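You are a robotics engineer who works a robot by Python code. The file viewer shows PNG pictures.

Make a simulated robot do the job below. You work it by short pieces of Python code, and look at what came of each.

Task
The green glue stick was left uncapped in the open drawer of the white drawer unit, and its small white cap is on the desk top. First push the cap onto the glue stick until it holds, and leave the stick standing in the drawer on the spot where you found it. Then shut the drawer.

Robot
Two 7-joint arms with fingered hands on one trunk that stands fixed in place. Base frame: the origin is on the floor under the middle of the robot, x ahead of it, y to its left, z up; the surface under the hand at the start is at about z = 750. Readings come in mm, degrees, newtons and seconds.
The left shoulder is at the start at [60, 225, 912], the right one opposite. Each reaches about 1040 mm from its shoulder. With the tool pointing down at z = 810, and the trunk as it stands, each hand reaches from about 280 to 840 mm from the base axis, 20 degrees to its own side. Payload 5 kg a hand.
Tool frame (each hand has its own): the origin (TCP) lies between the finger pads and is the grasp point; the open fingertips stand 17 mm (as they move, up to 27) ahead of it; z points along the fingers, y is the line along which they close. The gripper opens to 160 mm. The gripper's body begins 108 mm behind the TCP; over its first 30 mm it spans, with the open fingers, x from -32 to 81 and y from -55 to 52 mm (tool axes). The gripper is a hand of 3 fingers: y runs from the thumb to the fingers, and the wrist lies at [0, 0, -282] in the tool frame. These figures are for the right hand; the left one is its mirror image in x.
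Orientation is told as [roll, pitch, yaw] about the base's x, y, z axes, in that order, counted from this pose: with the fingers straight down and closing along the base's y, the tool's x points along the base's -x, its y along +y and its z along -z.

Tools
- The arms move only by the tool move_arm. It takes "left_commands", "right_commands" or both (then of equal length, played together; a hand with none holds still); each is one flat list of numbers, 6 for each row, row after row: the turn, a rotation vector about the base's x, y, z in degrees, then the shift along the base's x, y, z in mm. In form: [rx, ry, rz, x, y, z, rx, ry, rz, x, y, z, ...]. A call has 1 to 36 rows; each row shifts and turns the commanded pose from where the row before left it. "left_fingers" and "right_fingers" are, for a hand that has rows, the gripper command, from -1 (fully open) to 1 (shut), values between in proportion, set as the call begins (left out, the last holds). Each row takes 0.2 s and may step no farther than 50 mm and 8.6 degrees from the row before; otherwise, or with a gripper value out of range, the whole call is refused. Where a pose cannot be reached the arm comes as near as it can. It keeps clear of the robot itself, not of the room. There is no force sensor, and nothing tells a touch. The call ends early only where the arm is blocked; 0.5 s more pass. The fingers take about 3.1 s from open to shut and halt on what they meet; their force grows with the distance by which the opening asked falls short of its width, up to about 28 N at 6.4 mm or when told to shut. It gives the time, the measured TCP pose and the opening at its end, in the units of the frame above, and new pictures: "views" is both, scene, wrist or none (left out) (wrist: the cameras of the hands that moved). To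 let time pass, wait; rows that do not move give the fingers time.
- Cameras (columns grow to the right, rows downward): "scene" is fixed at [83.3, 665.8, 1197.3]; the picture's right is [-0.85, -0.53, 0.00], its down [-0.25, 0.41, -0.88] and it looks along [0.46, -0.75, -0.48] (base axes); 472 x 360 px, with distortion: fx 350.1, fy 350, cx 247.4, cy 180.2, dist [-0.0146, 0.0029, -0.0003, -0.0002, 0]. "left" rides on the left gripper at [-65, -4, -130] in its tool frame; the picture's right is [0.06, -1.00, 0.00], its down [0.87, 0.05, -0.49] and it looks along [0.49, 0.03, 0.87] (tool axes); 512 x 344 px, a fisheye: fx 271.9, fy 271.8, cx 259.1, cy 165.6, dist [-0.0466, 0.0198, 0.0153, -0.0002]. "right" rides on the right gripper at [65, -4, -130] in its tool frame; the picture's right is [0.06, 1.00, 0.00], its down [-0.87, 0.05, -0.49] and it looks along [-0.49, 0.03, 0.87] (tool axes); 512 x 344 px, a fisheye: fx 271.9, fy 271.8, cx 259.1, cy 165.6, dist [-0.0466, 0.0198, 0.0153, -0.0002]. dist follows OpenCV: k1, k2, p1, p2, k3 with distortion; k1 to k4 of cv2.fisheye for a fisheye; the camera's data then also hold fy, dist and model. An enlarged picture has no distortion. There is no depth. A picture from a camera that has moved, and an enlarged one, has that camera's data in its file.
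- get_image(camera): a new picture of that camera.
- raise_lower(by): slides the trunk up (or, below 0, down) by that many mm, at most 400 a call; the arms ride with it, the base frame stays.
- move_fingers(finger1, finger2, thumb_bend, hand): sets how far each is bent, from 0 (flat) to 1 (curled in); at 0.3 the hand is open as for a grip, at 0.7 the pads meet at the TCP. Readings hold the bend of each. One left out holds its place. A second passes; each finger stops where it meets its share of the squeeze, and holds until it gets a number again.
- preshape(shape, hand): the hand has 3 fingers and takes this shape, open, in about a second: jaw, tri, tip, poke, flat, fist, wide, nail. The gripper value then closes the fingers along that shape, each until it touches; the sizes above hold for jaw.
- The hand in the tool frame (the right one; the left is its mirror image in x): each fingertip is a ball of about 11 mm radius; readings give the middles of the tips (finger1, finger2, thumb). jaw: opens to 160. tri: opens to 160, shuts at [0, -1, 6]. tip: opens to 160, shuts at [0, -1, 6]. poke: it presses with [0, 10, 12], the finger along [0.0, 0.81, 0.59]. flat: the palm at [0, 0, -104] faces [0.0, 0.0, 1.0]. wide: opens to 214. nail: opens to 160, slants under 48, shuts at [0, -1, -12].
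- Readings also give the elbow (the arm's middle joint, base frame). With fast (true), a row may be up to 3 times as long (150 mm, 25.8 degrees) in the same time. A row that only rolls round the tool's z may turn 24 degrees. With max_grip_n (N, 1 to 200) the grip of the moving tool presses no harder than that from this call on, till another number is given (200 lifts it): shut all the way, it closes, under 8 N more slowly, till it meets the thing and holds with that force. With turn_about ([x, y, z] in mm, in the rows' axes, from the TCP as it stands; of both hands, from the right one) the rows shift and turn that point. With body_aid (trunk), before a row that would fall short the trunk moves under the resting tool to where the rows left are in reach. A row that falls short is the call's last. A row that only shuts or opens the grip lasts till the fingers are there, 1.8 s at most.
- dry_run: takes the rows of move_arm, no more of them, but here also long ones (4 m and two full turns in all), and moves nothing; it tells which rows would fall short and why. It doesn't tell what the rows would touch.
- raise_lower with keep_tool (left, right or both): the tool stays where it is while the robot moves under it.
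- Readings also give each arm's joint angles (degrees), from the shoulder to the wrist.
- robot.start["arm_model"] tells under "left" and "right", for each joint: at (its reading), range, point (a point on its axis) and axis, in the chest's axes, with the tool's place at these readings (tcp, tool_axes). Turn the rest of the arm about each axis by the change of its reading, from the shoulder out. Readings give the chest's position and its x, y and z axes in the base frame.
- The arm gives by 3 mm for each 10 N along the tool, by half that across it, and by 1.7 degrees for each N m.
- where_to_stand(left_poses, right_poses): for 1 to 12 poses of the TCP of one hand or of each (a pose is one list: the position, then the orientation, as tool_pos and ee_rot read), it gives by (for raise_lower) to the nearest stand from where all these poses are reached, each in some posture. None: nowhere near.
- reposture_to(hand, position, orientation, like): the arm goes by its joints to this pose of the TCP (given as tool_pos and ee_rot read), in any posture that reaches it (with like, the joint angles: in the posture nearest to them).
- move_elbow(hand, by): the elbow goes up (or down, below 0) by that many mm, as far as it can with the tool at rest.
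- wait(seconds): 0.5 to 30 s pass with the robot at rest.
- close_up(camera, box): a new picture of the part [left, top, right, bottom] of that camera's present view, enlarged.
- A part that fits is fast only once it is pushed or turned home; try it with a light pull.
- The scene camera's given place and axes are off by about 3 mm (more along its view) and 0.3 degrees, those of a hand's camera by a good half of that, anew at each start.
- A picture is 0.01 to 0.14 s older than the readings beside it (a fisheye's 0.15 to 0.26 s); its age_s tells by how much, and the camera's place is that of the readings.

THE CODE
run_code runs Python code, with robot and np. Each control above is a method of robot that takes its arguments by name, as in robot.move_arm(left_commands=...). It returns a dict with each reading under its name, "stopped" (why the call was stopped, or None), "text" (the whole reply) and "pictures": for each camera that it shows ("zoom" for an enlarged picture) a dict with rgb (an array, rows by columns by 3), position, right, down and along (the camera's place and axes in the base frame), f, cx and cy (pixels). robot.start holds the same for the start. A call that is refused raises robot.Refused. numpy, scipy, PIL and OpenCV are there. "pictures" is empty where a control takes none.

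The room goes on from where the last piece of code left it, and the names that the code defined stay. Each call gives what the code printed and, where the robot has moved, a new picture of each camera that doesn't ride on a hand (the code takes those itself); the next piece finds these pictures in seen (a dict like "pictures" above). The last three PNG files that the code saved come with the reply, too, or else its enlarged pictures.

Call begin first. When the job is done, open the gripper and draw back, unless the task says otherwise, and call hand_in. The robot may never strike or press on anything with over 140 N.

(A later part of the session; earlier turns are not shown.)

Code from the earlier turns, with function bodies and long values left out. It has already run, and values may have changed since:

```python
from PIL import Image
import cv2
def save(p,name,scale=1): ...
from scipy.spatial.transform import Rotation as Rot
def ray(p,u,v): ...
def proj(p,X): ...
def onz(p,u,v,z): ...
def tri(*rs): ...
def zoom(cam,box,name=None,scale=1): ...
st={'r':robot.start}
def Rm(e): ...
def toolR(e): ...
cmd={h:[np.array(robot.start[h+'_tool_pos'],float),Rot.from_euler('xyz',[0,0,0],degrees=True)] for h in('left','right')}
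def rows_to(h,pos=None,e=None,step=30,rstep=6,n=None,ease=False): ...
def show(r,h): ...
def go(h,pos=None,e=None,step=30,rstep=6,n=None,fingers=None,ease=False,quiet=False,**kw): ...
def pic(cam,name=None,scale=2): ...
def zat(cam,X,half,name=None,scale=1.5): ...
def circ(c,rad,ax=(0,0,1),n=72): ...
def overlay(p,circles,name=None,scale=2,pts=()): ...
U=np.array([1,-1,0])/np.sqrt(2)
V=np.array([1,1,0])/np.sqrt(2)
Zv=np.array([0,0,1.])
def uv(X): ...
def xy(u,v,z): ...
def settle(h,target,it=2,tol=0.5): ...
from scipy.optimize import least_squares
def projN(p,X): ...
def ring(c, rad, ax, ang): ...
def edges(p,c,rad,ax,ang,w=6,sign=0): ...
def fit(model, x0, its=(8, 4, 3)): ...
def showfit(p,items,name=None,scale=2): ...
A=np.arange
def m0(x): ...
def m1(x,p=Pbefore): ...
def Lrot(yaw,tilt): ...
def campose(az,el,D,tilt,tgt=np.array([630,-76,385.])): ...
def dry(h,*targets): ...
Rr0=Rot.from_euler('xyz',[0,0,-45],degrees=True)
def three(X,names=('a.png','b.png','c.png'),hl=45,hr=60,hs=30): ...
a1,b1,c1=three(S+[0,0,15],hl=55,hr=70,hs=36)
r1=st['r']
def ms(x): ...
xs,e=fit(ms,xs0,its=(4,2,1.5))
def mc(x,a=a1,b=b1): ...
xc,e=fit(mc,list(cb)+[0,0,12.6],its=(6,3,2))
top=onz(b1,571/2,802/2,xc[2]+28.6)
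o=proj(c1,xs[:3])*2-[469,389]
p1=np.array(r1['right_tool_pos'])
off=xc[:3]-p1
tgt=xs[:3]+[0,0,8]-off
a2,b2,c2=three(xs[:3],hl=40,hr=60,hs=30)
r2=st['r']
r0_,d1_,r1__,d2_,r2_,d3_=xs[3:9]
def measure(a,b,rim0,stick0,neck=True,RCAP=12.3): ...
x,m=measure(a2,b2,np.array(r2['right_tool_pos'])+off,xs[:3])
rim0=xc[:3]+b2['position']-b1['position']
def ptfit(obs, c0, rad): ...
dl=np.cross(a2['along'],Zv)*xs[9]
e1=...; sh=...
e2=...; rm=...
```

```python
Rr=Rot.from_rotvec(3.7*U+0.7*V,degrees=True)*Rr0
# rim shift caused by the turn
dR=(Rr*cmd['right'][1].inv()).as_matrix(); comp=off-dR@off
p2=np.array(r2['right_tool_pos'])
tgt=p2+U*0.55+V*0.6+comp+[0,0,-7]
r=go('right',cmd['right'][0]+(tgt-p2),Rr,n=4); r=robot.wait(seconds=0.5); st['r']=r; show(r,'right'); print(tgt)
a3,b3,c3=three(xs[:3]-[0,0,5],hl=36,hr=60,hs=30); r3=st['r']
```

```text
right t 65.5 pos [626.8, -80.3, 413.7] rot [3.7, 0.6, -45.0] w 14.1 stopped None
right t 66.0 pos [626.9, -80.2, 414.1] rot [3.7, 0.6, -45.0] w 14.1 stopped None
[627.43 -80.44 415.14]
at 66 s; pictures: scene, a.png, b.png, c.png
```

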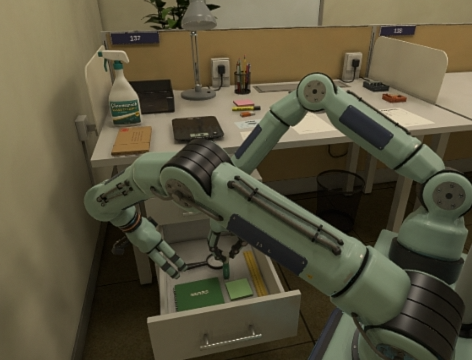

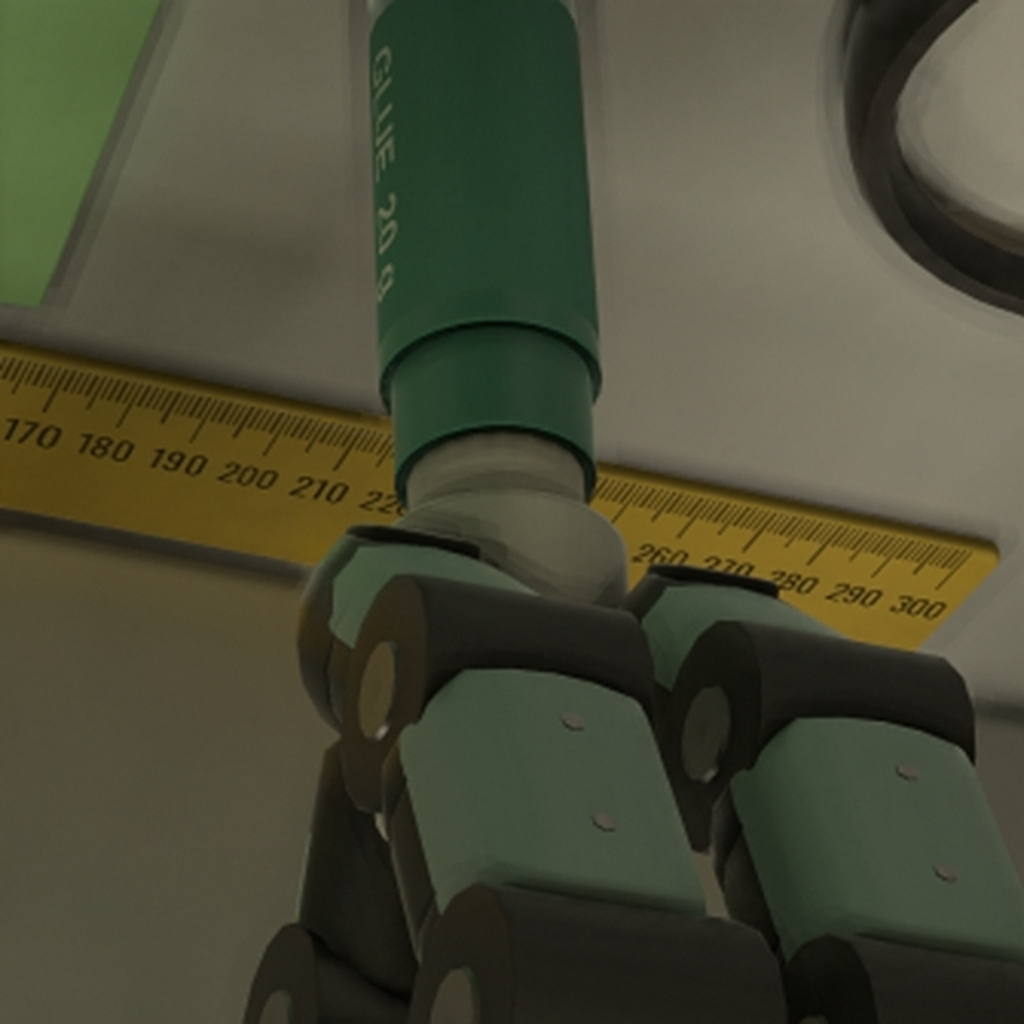

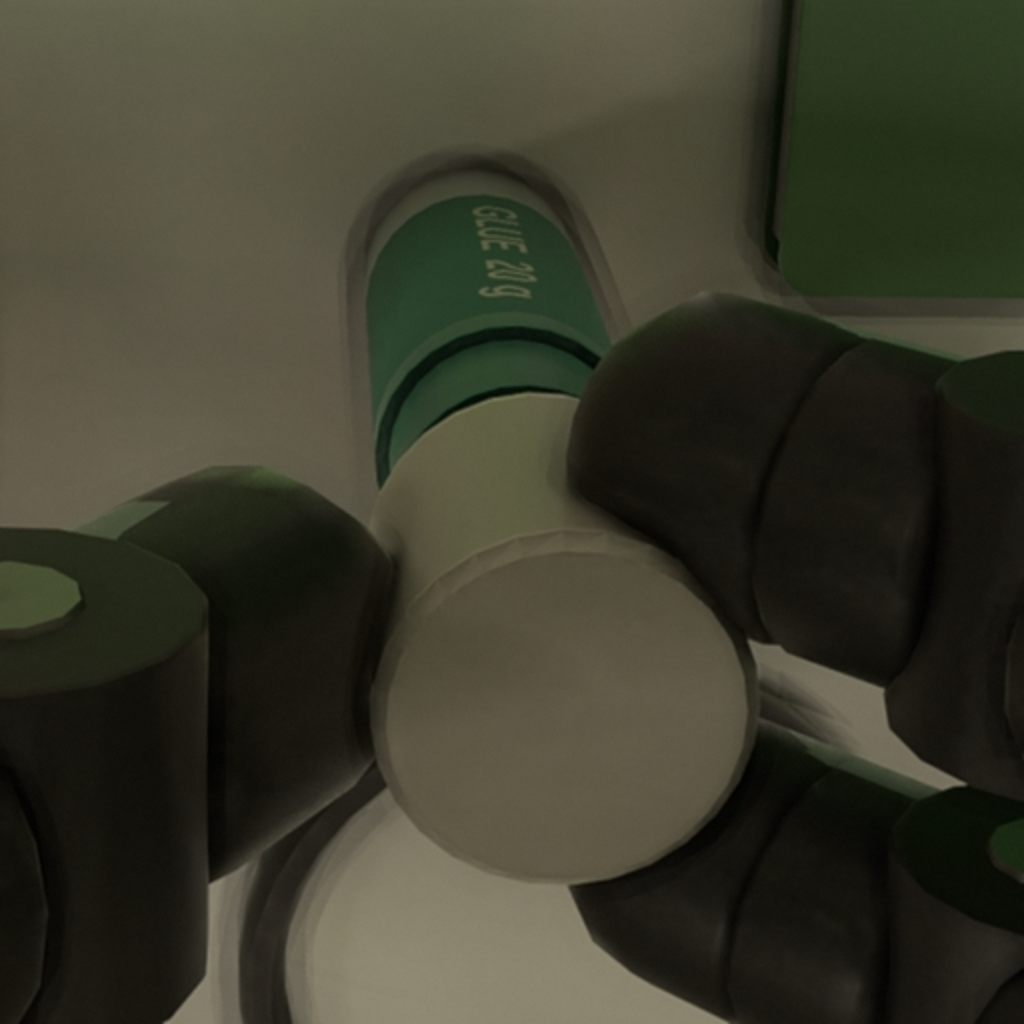

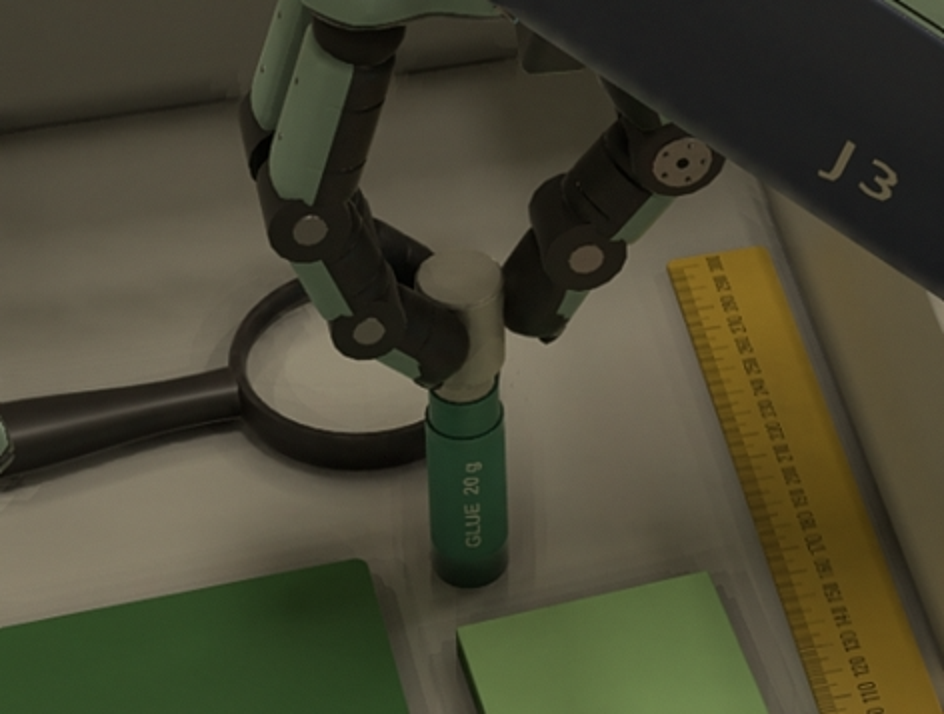

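```python
def two(X,name='a.png',hl=50,hs=30):
    a=zat('left',X,hl); c=zat('scene',X,hs)
    ia=cv2.resize(a['rgb'][::-1,::-1],(800,800),interpolation=cv2.INTER_CUBIC)
    ic=cv2.resize(c['rgb'],None,fx=800/357,fy=800/357,interpolation=cv2.INTER_CUBIC)[:800,180:880]
    im=np.hstack([ia,ic]).astype(float); im=255*(im/255)**0.75
    Image.fromarray(im.astype(np.uint8)).save(name); return a,c
r=go('right',cmd['right'][0]+[0,0,-5.5],n=4); r=robot.wait(seconds=0.5); st['r']=r; show(r,'right')
_=two(xs[:3]-[0,0,28],'a.png')
r=go('right',cmd['right'][0]+[0,0,-5.5],n=4); r=robot.wait(seconds=0.5); st['r']=r; show(r,'right')
_=two(xs[:3]-[0,0,28],'b.png')
```

```text
right t 67.0 pos [627.5, -80.4, 408.5] rot [3.7, 0.6, -45.0] w 14.1 stopped None
right t 67.5 pos [627.5, -80.4, 408.6] rot [3.7, 0.6, -45.0] w 14.1 stopped None
right t 68.7 pos [627.2, -80.1, 404.8] rot [3.7, 0.6, -45.0] w 14.1 stopped None
right t 69.2 pos [627.2, -80.1, 404.8] rot [3.7, 0.6, -45.0] w 14.1 stopped None
at 69 s; pictures: scene, a.png, b.png
```

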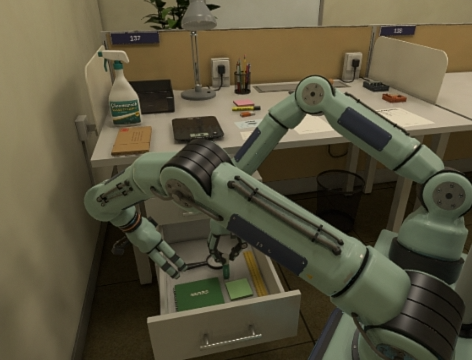

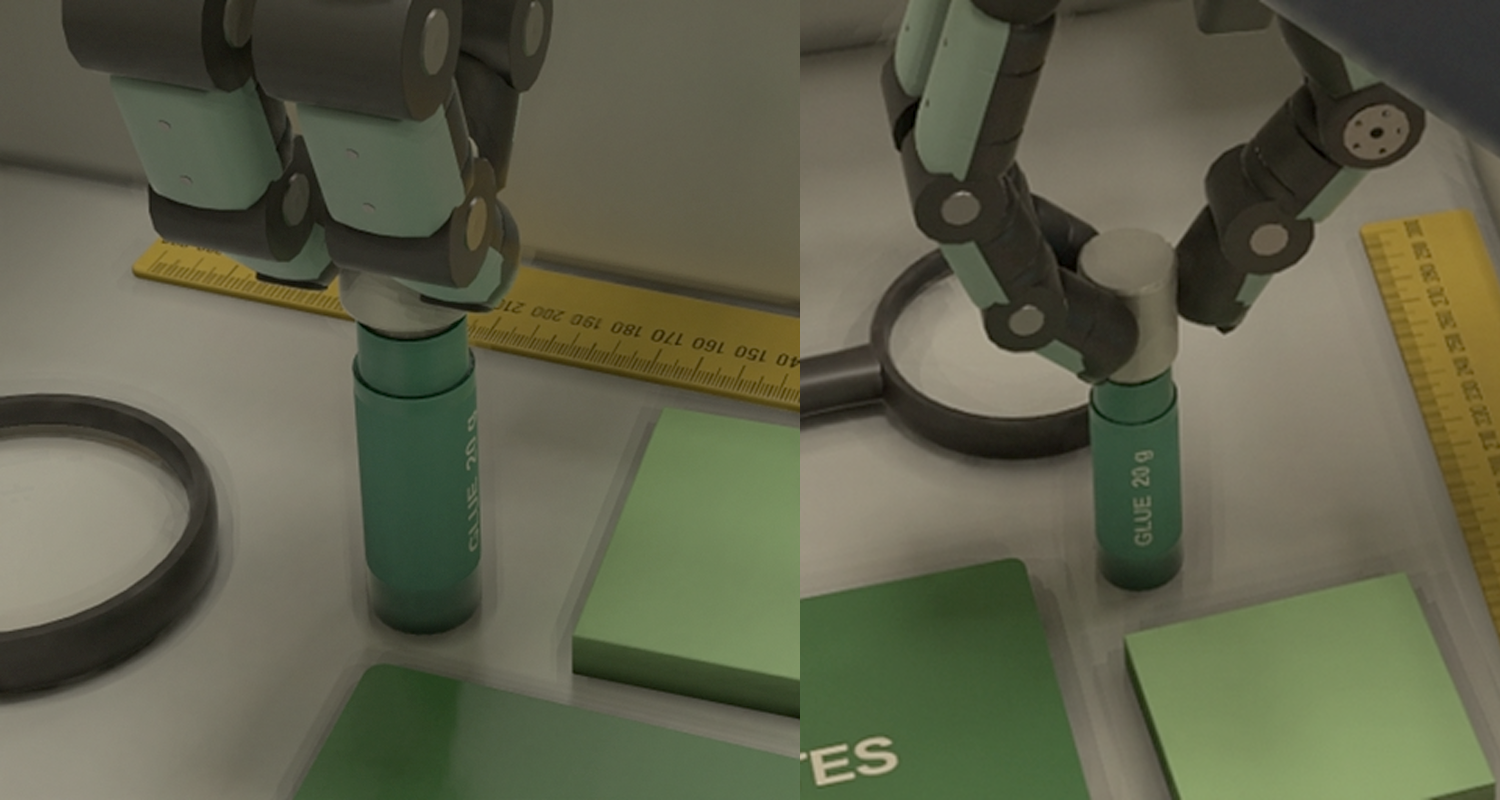

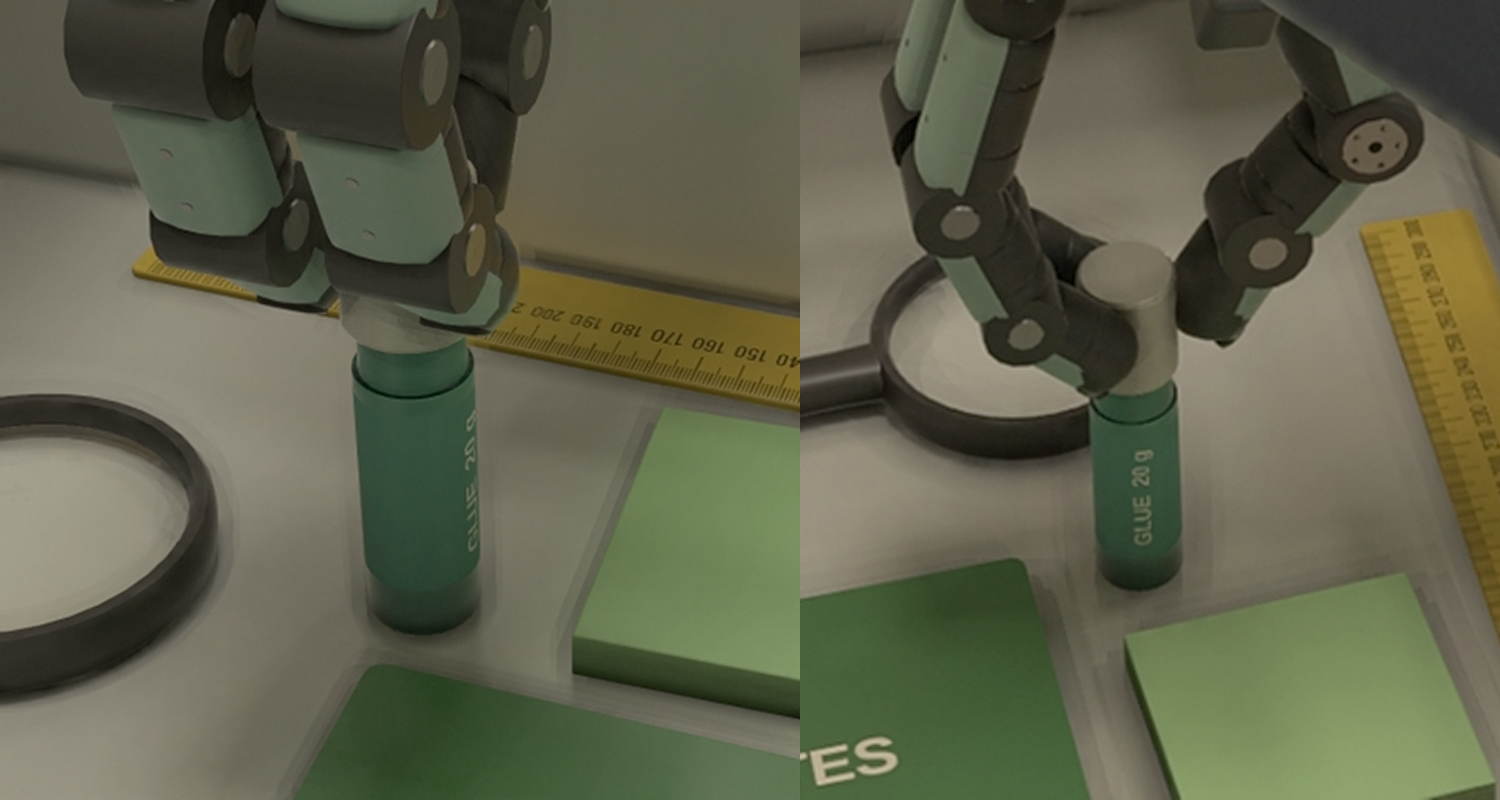

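```python
for nm in ('a.png','b.png'):
    r=go('right',cmd['right'][0]+[0,0,-4],n=4); r=robot.wait(seconds=0.5); st['r']=r; show(r,'right'); print('cmd',cmd['right'][0],r['right_fingertips'])
    _=two(xs[:3]-[0,0,28],nm)
```

```text
right t 70.4 pos [628.2, -79.9, 403.5] rot [3.7, 0.5, -45.0] w 14.7 stopped None
right t 70.9 pos [628.3, -79.9, 403.5] rot [3.7, 0.5, -45.0] w 14.7 stopped None
cmd [627.87 -79.38 400.7 ] [[15.9, 13.1, 5.0], [-15.0, 16.6, 6.4], [-0.8, -17.8, 3.6]]
right t 71.8 pos [628.6, -79.7, 401.1] rot [3.7, 0.5, -45.0] w 14.8 stopped None
right t 72.3 pos [628.7, -79.7, 400.9] rot [3.7, 0.3, -45.0] w 14.9 stopped None
cmd [627.87 -79.38 396.7 ] [[15.8, 14.2, 5.4], [-15.0, 16.6, 6.4], [0.1, -17.5, 3.1]]
at 72 s; pictures: scene, a.png, b.png
```

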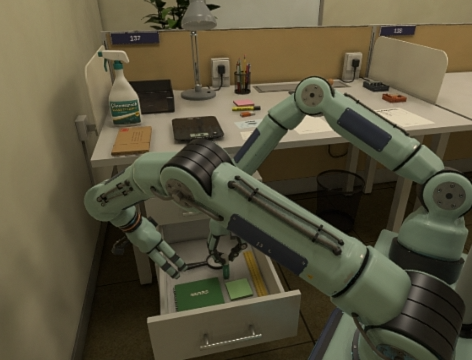

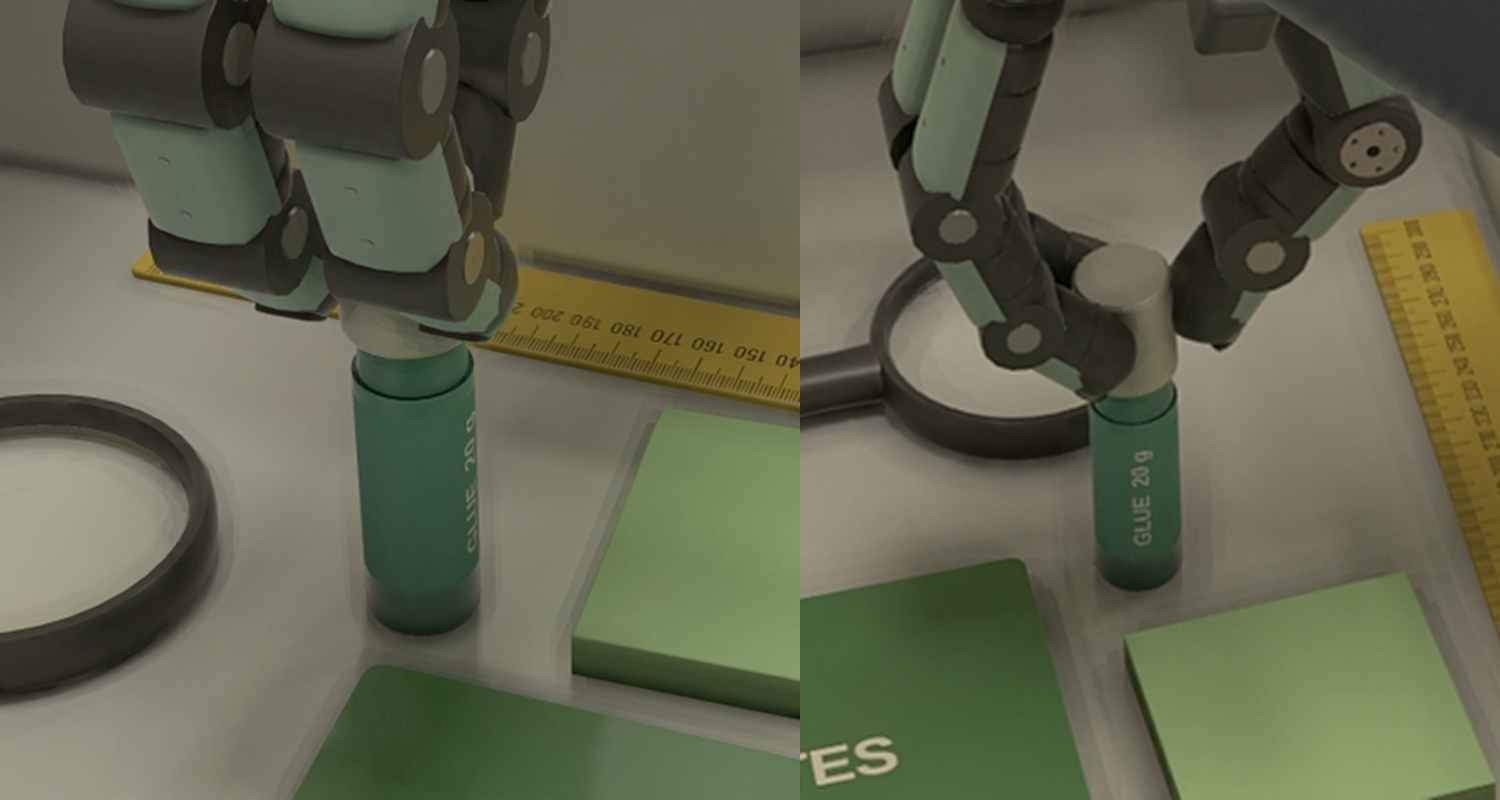

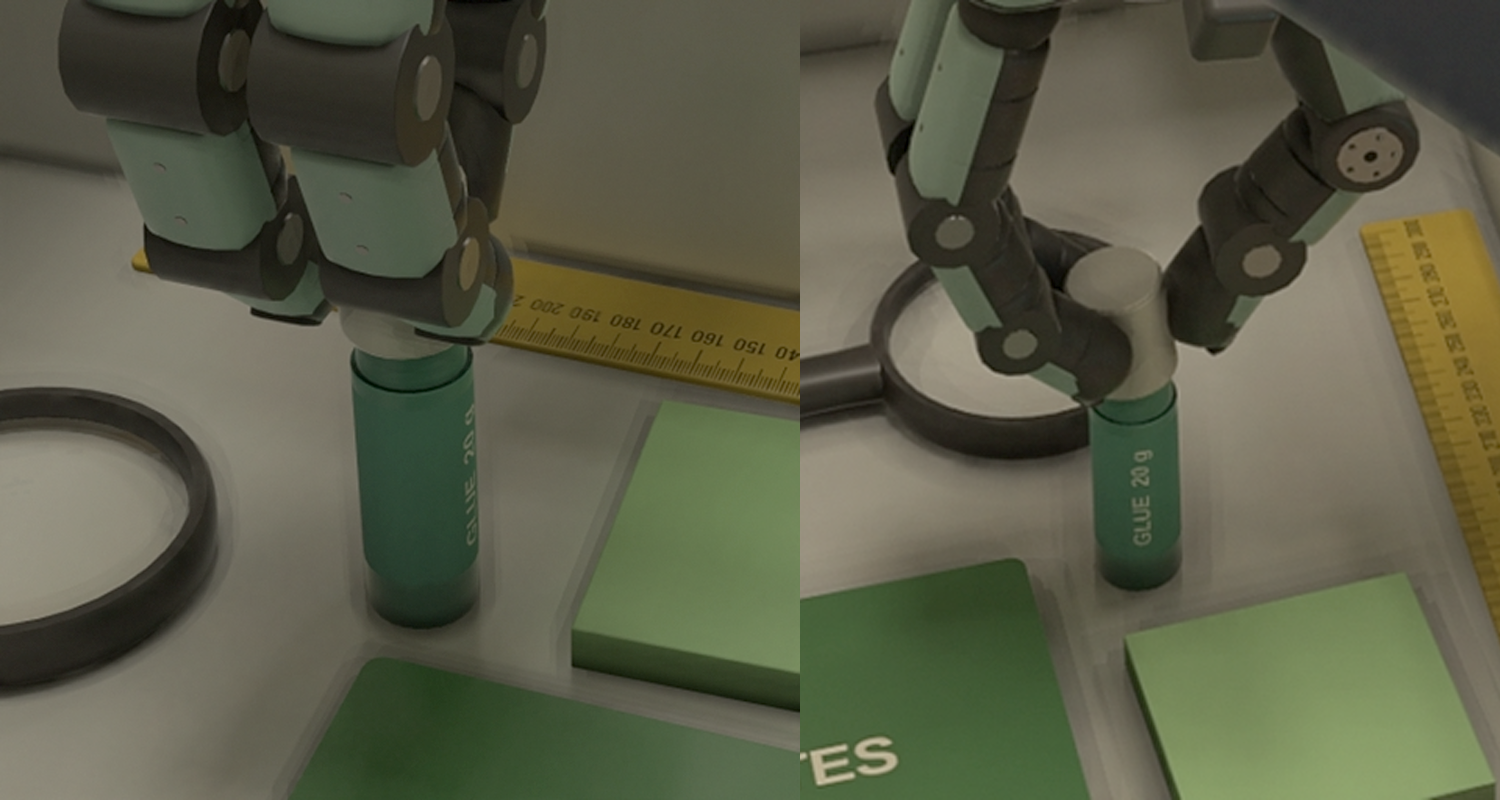

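```python
a4,b4,c4=zat('left',xs[:3]-[0,0,10],36),zat('right',xs[:3]-[0,0,5],60,'c.png',2),zat('scene',xs[:3],30)
r=go('right',cmd['right'][0]+[0,0,6.5],n=4); r=robot.wait(seconds=0.5); st['r']=r; show(r,'right'); print('cmd',cmd['right'][0],r['right_fingertips'])
_=two(xs[:3]-[0,0,28],'a.png')
b5=zat('right',xs[:3]-[0,0,5],60,'b.png',2)
```

```text
right t 73.4 pos [629.0, -81.5, 403.3] rot [3.7, 0.4, -45.0] w 14.6 stopped None
right t 73.9 pos [629.0, -81.6, 403.3] rot [3.7, 0.4, -45.0] w 14.6 stopped None
cmd [627.87 -79.38 403.2 ] [[14.7, 13.2, 4.9], [-15.0, 16.6, 6.4], [0.1, -18.1, 4.1]]
at 74 s; pictures: scene, c.png, a.png, b.png
```

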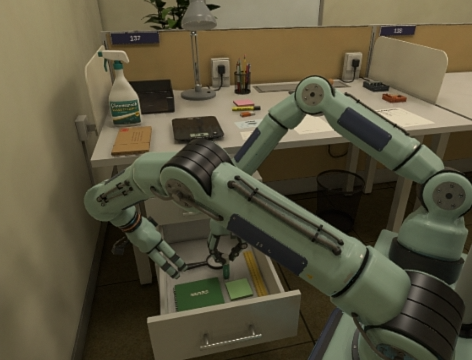

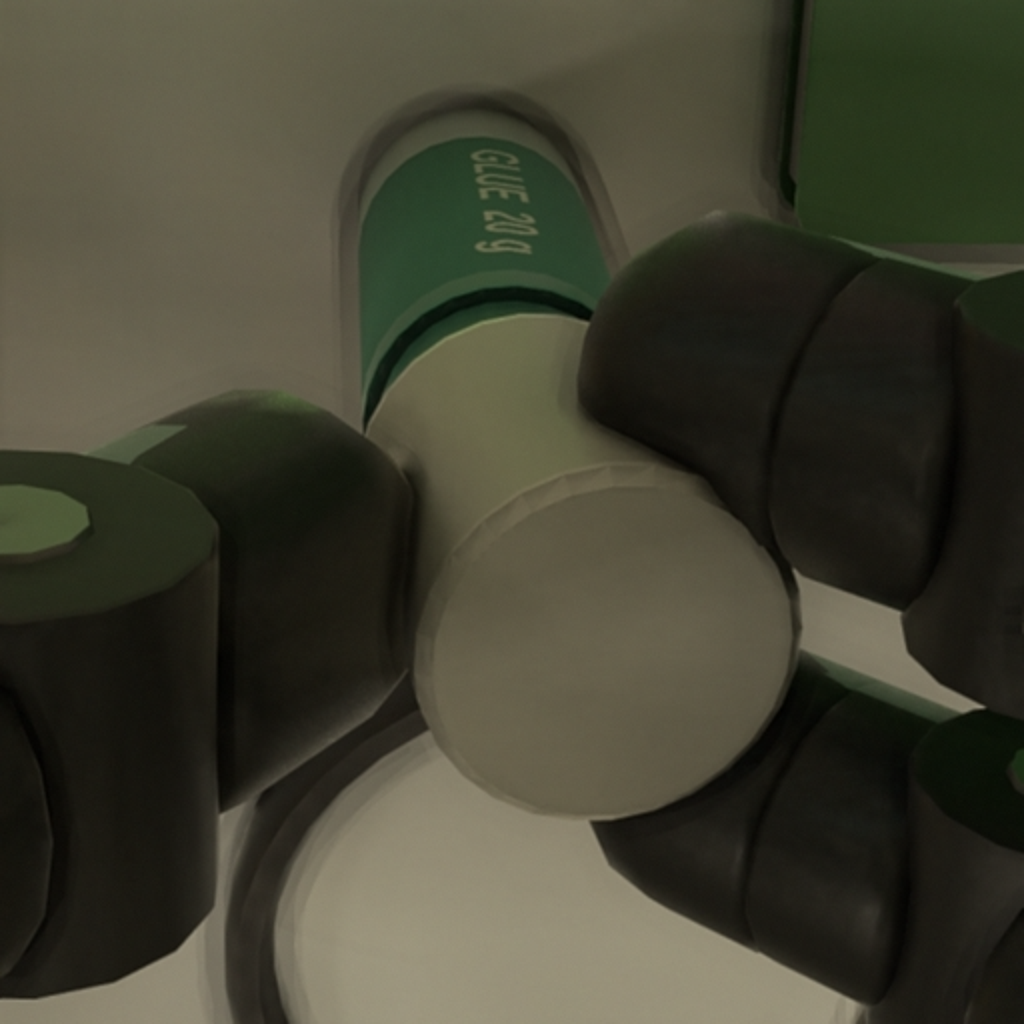

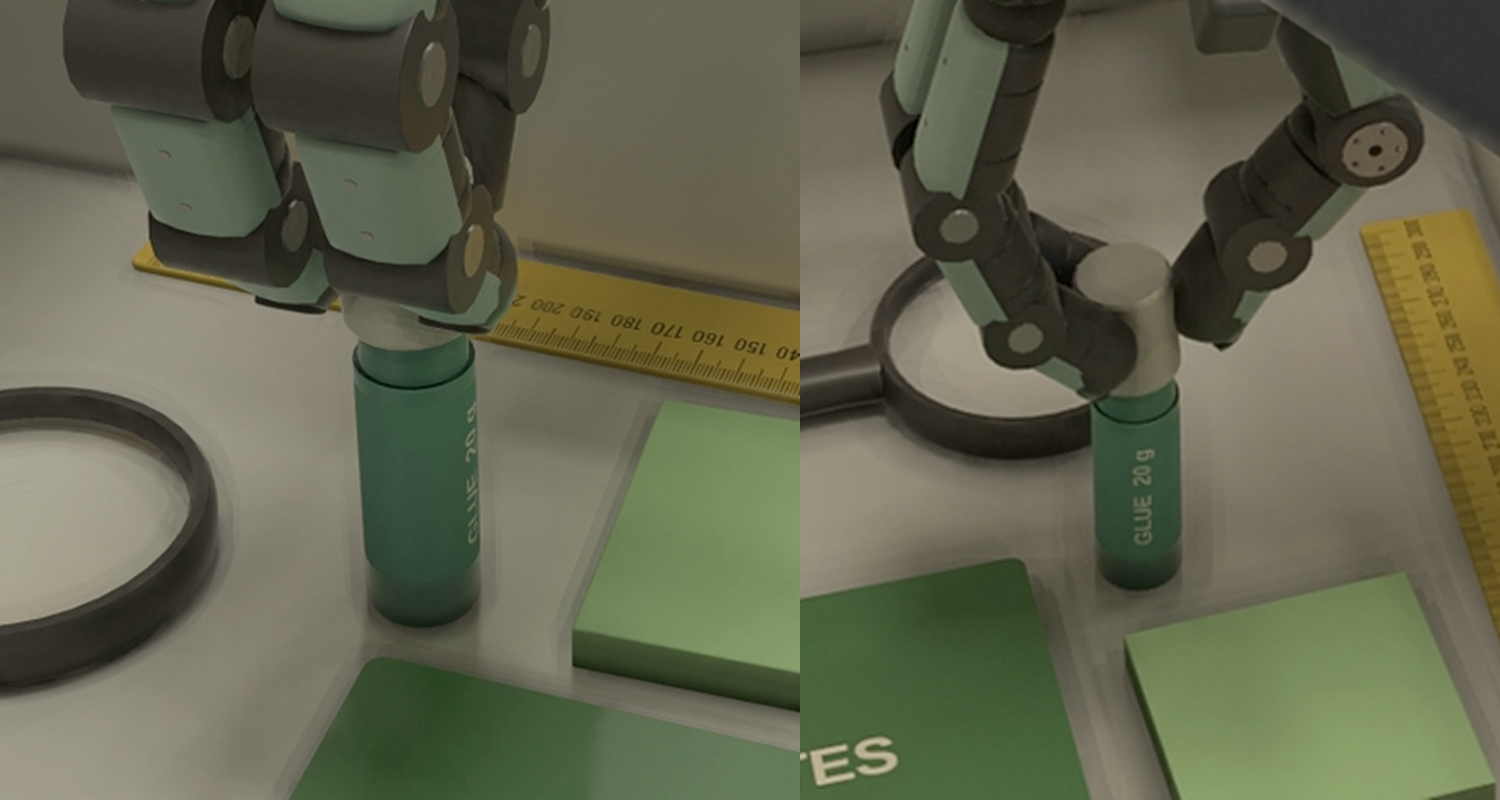

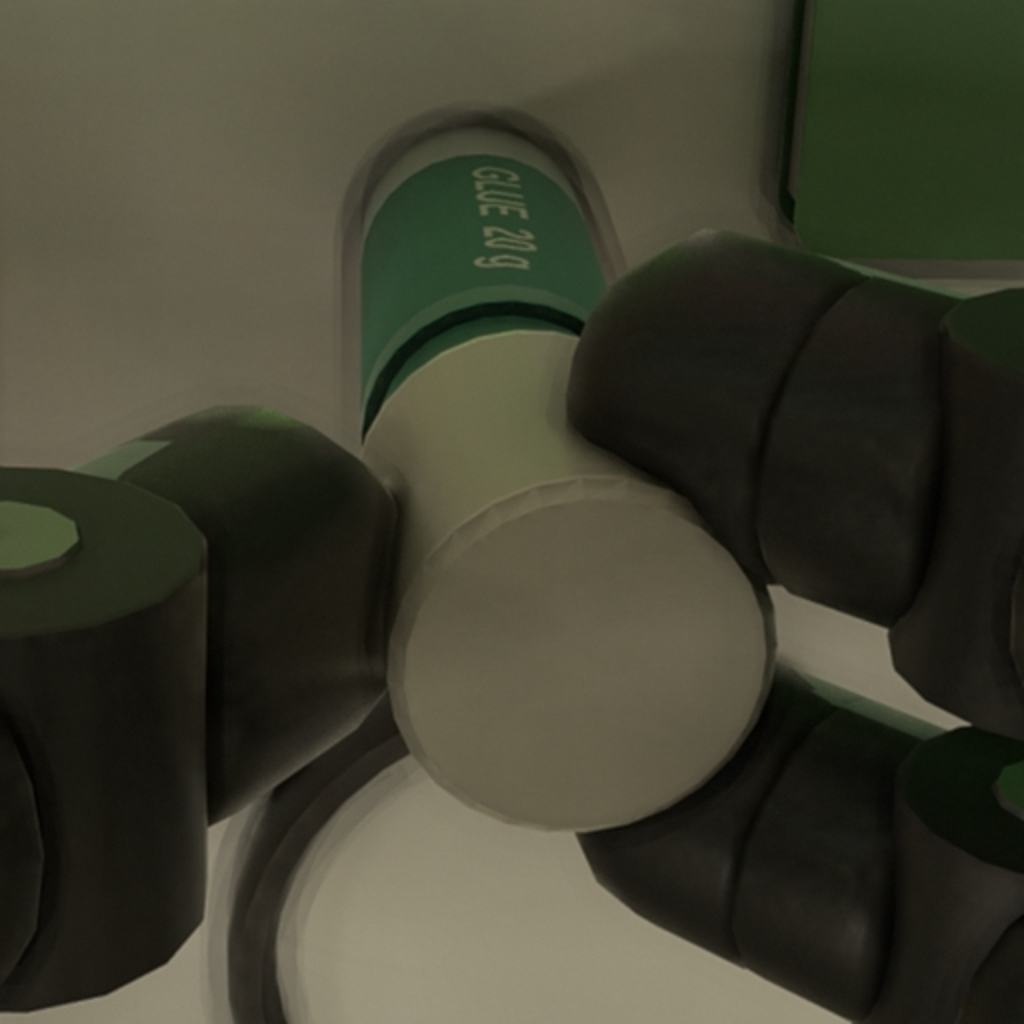

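```python
BOXL=None
def two(X,name='a.png',hl=50,hs=30,boxl=None):
    a=zoom('left',boxl) if boxl is not None else zat('left',X,hl)
    c=zat('scene',X,hs)
    ia=cv2.resize(a['rgb'][::-1,::-1],(800,800),interpolation=cv2.INTER_CUBIC)
    ic=cv2.resize(c['rgb'],None,fx=800/357,fy=800/357,interpolation=cv2.INTER_CUBIC)[:800,180:880]
    im=np.hstack([ia,ic]).astype(float); im=255*(im/255)**0.75
    Image.fromarray(im.astype(np.uint8)).save(name); return a,c
u_,v_=proj(pic('left'),xs[:3]-[0,0,28]); BOXL=[u_-50,v_-50,u_+50,v_+50]
XS=xs[:3]-[0,0,28]
_=two(XS,'a.png',boxl=BOXL)
r=go('right',cmd['right'][0]+[0,0,4.5],n=4); r=robot.wait(seconds=0.5); st['r']=r; show(r,'right'); print('cmd',cmd['right'][0],r['right_fingertips'])
_=two(XS,'b.png',boxl=BOXL)
```

```text
right t 75.0 pos [628.2, -79.4, 406.3] rot [3.7, 0.4, -45.0] w 14.5 stopped None
right t 75.5 pos [628.2, -79.5, 406.1] rot [3.7, 0.7, -44.9] w 14.5 stopped None
cmd [627.87 -79.38 407.7 ] [[14.7, 13.2, 4.9], [-15.0, 16.6, 6.4], [0.1, -18.1, 4.1]]
at 75 s; pictures: scene, a.png, b.png
```

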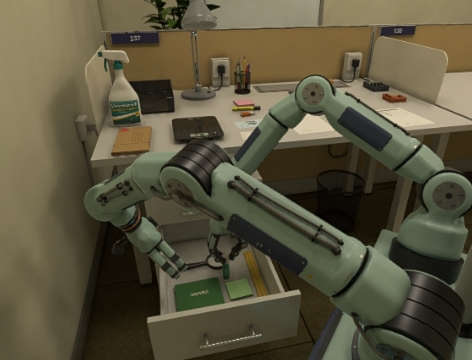

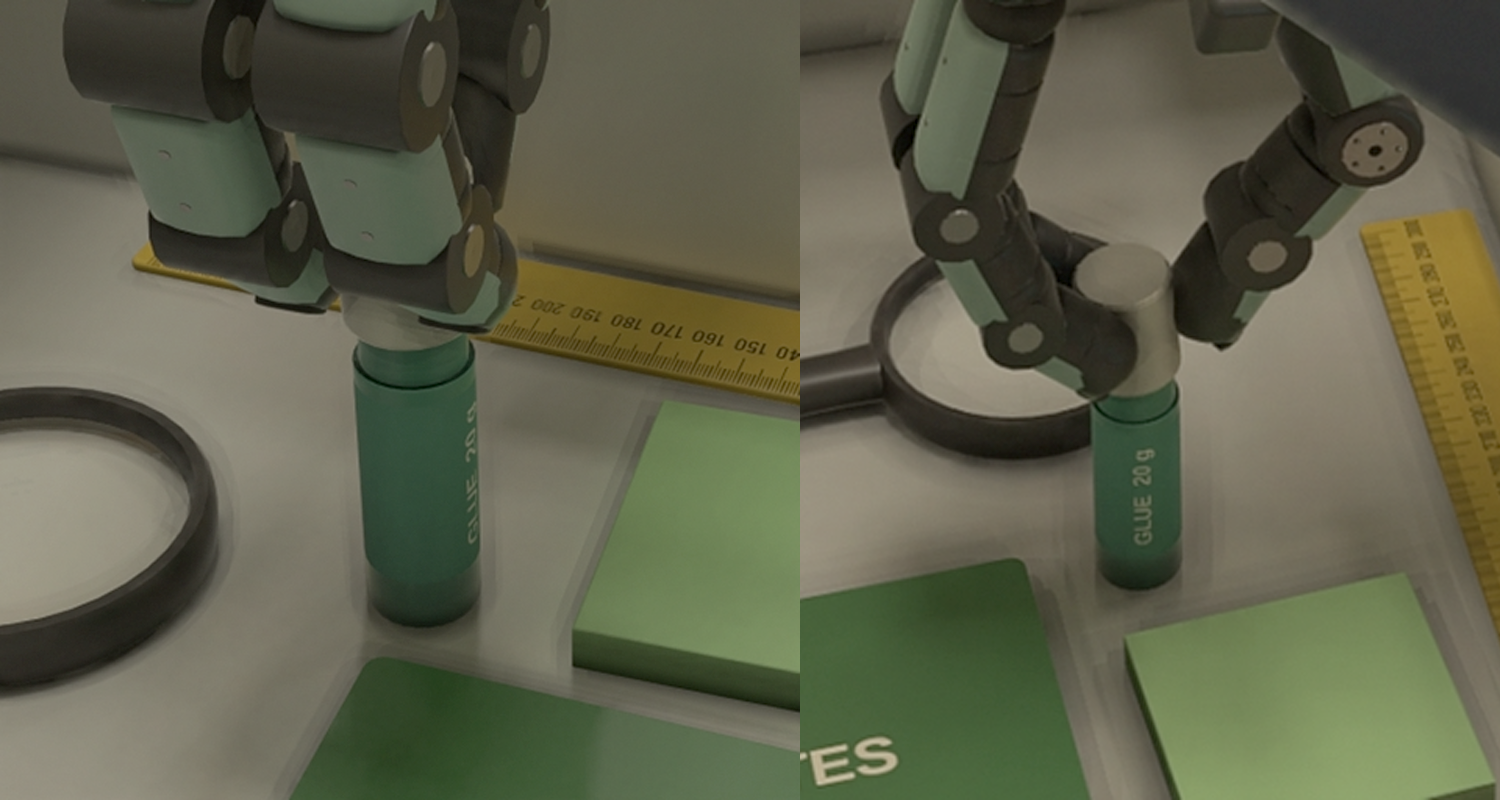

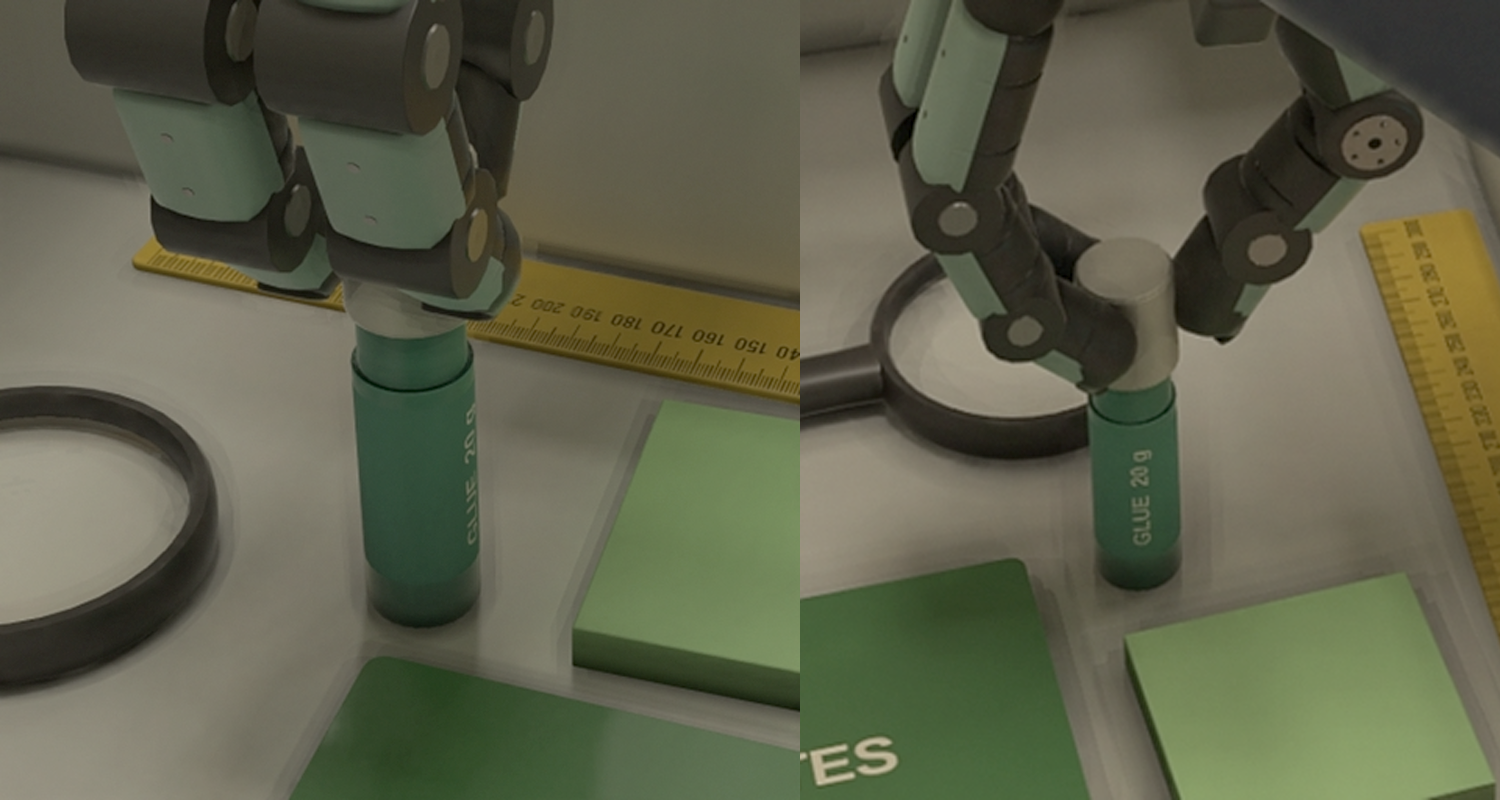

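```python
Pins=cmd['right'][0].copy()
r=go('right',Pins+[0,0,20],step=4)
r=go('right',Pins+[0,0,105],step=15)
Rt=Rot.from_rotvec(55*U,degrees=True)*Rr0
t=dry('right',(Pins+[0,0,115]-U*20,Rt))
if 'every row' in t:
    r=go('right',Pins+[0,0,115]-U*20,Rt,rstep=4,ease=True)
    Xc=np.array(r['right_tool_pos'])+toolR(r['right_ee_rot'])@np.array([0,2,22])
    robot.wait(seconds=0.5)
    ai=zat('left',Xc,35); im=cv2.resize(ai['rgb'][::-1,::-1],None,fx=2,fy=2,interpolation=cv2.INTER_CUBIC)
    Image.fromarray((255*(im/255.)**.6).astype(np.uint8)).save('a.png'); _=pic('left','b.png')
```

```text
right t 76.8 pos [627.1, -79.4, 425.0] rot [3.7, 0.7, -44.9] w 14.5 stopped None
right t 78.5 pos [627.6, -79.5, 510.2] rot [3.8, 0.7, -44.9] w 14.5 stopped None
every row is in reach
right fingertips at the last pose, as now bent (base frame): [[611.0, -47.0, 529.0], [634.0, -67.0, 531.0], [608.0, -71.0, 504.0]]
right t 82.4 pos [611.5, -64.8, 520.8] rot [55.1, 0.3, -44.9] w 14.4 stopped None
at 83 s; pictures: scene, a.png, b.png
```

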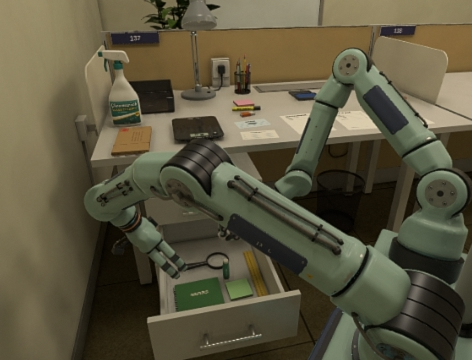

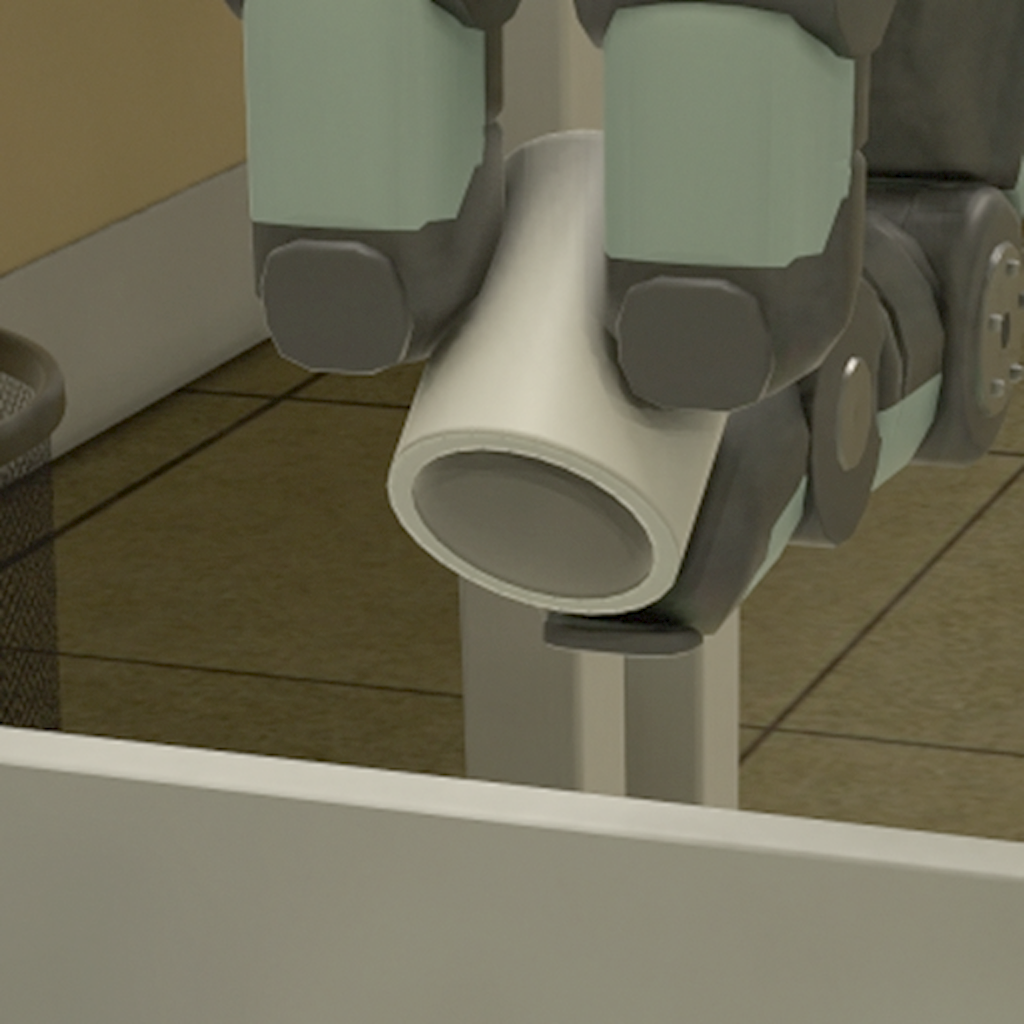

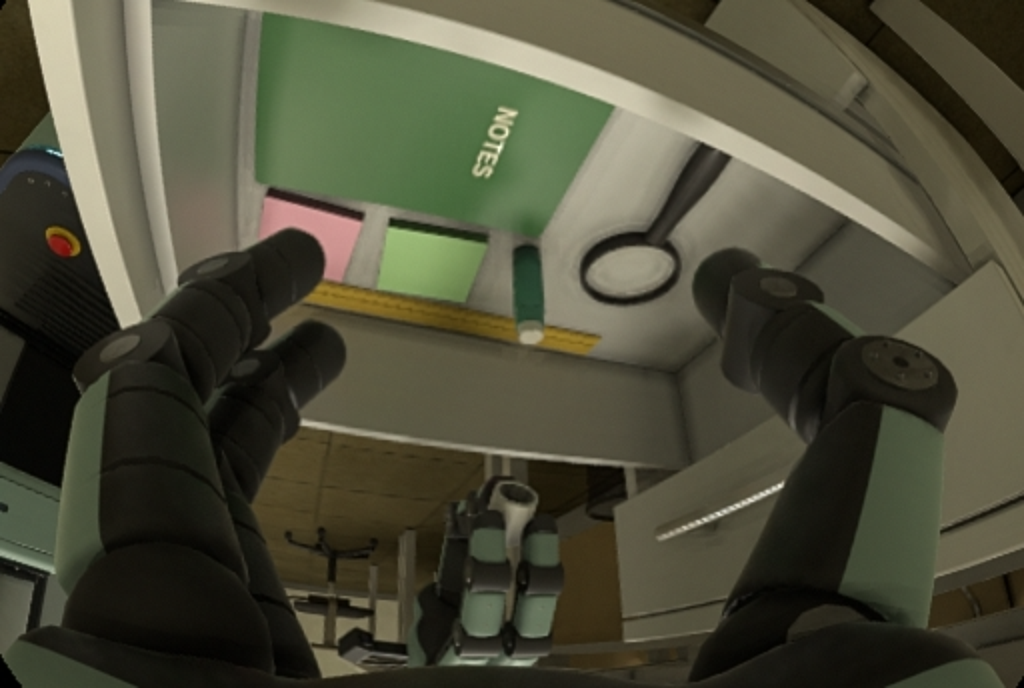

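```python
def bright(im,g=0.65): return (255*(im/255.)**g).astype(np.uint8)
def crop(p,box,s):
    x0,y0,x1,y1=box
    return bright(cv2.resize(p['rgb'][y0:y1,x0:x1],None,fx=s,fy=s,interpolation=cv2.INTER_CUBIC))
Image.fromarray(crop(a4,(150,120,350,320),5)).save('a.png')
Image.fromarray(crop(c4,(185,115,285,255),7)).save('b.png')
print(a4['f'],c4['f'])
```

```text
1903.2 2078.0
at 83 s; pictures: a.png, b.png
```

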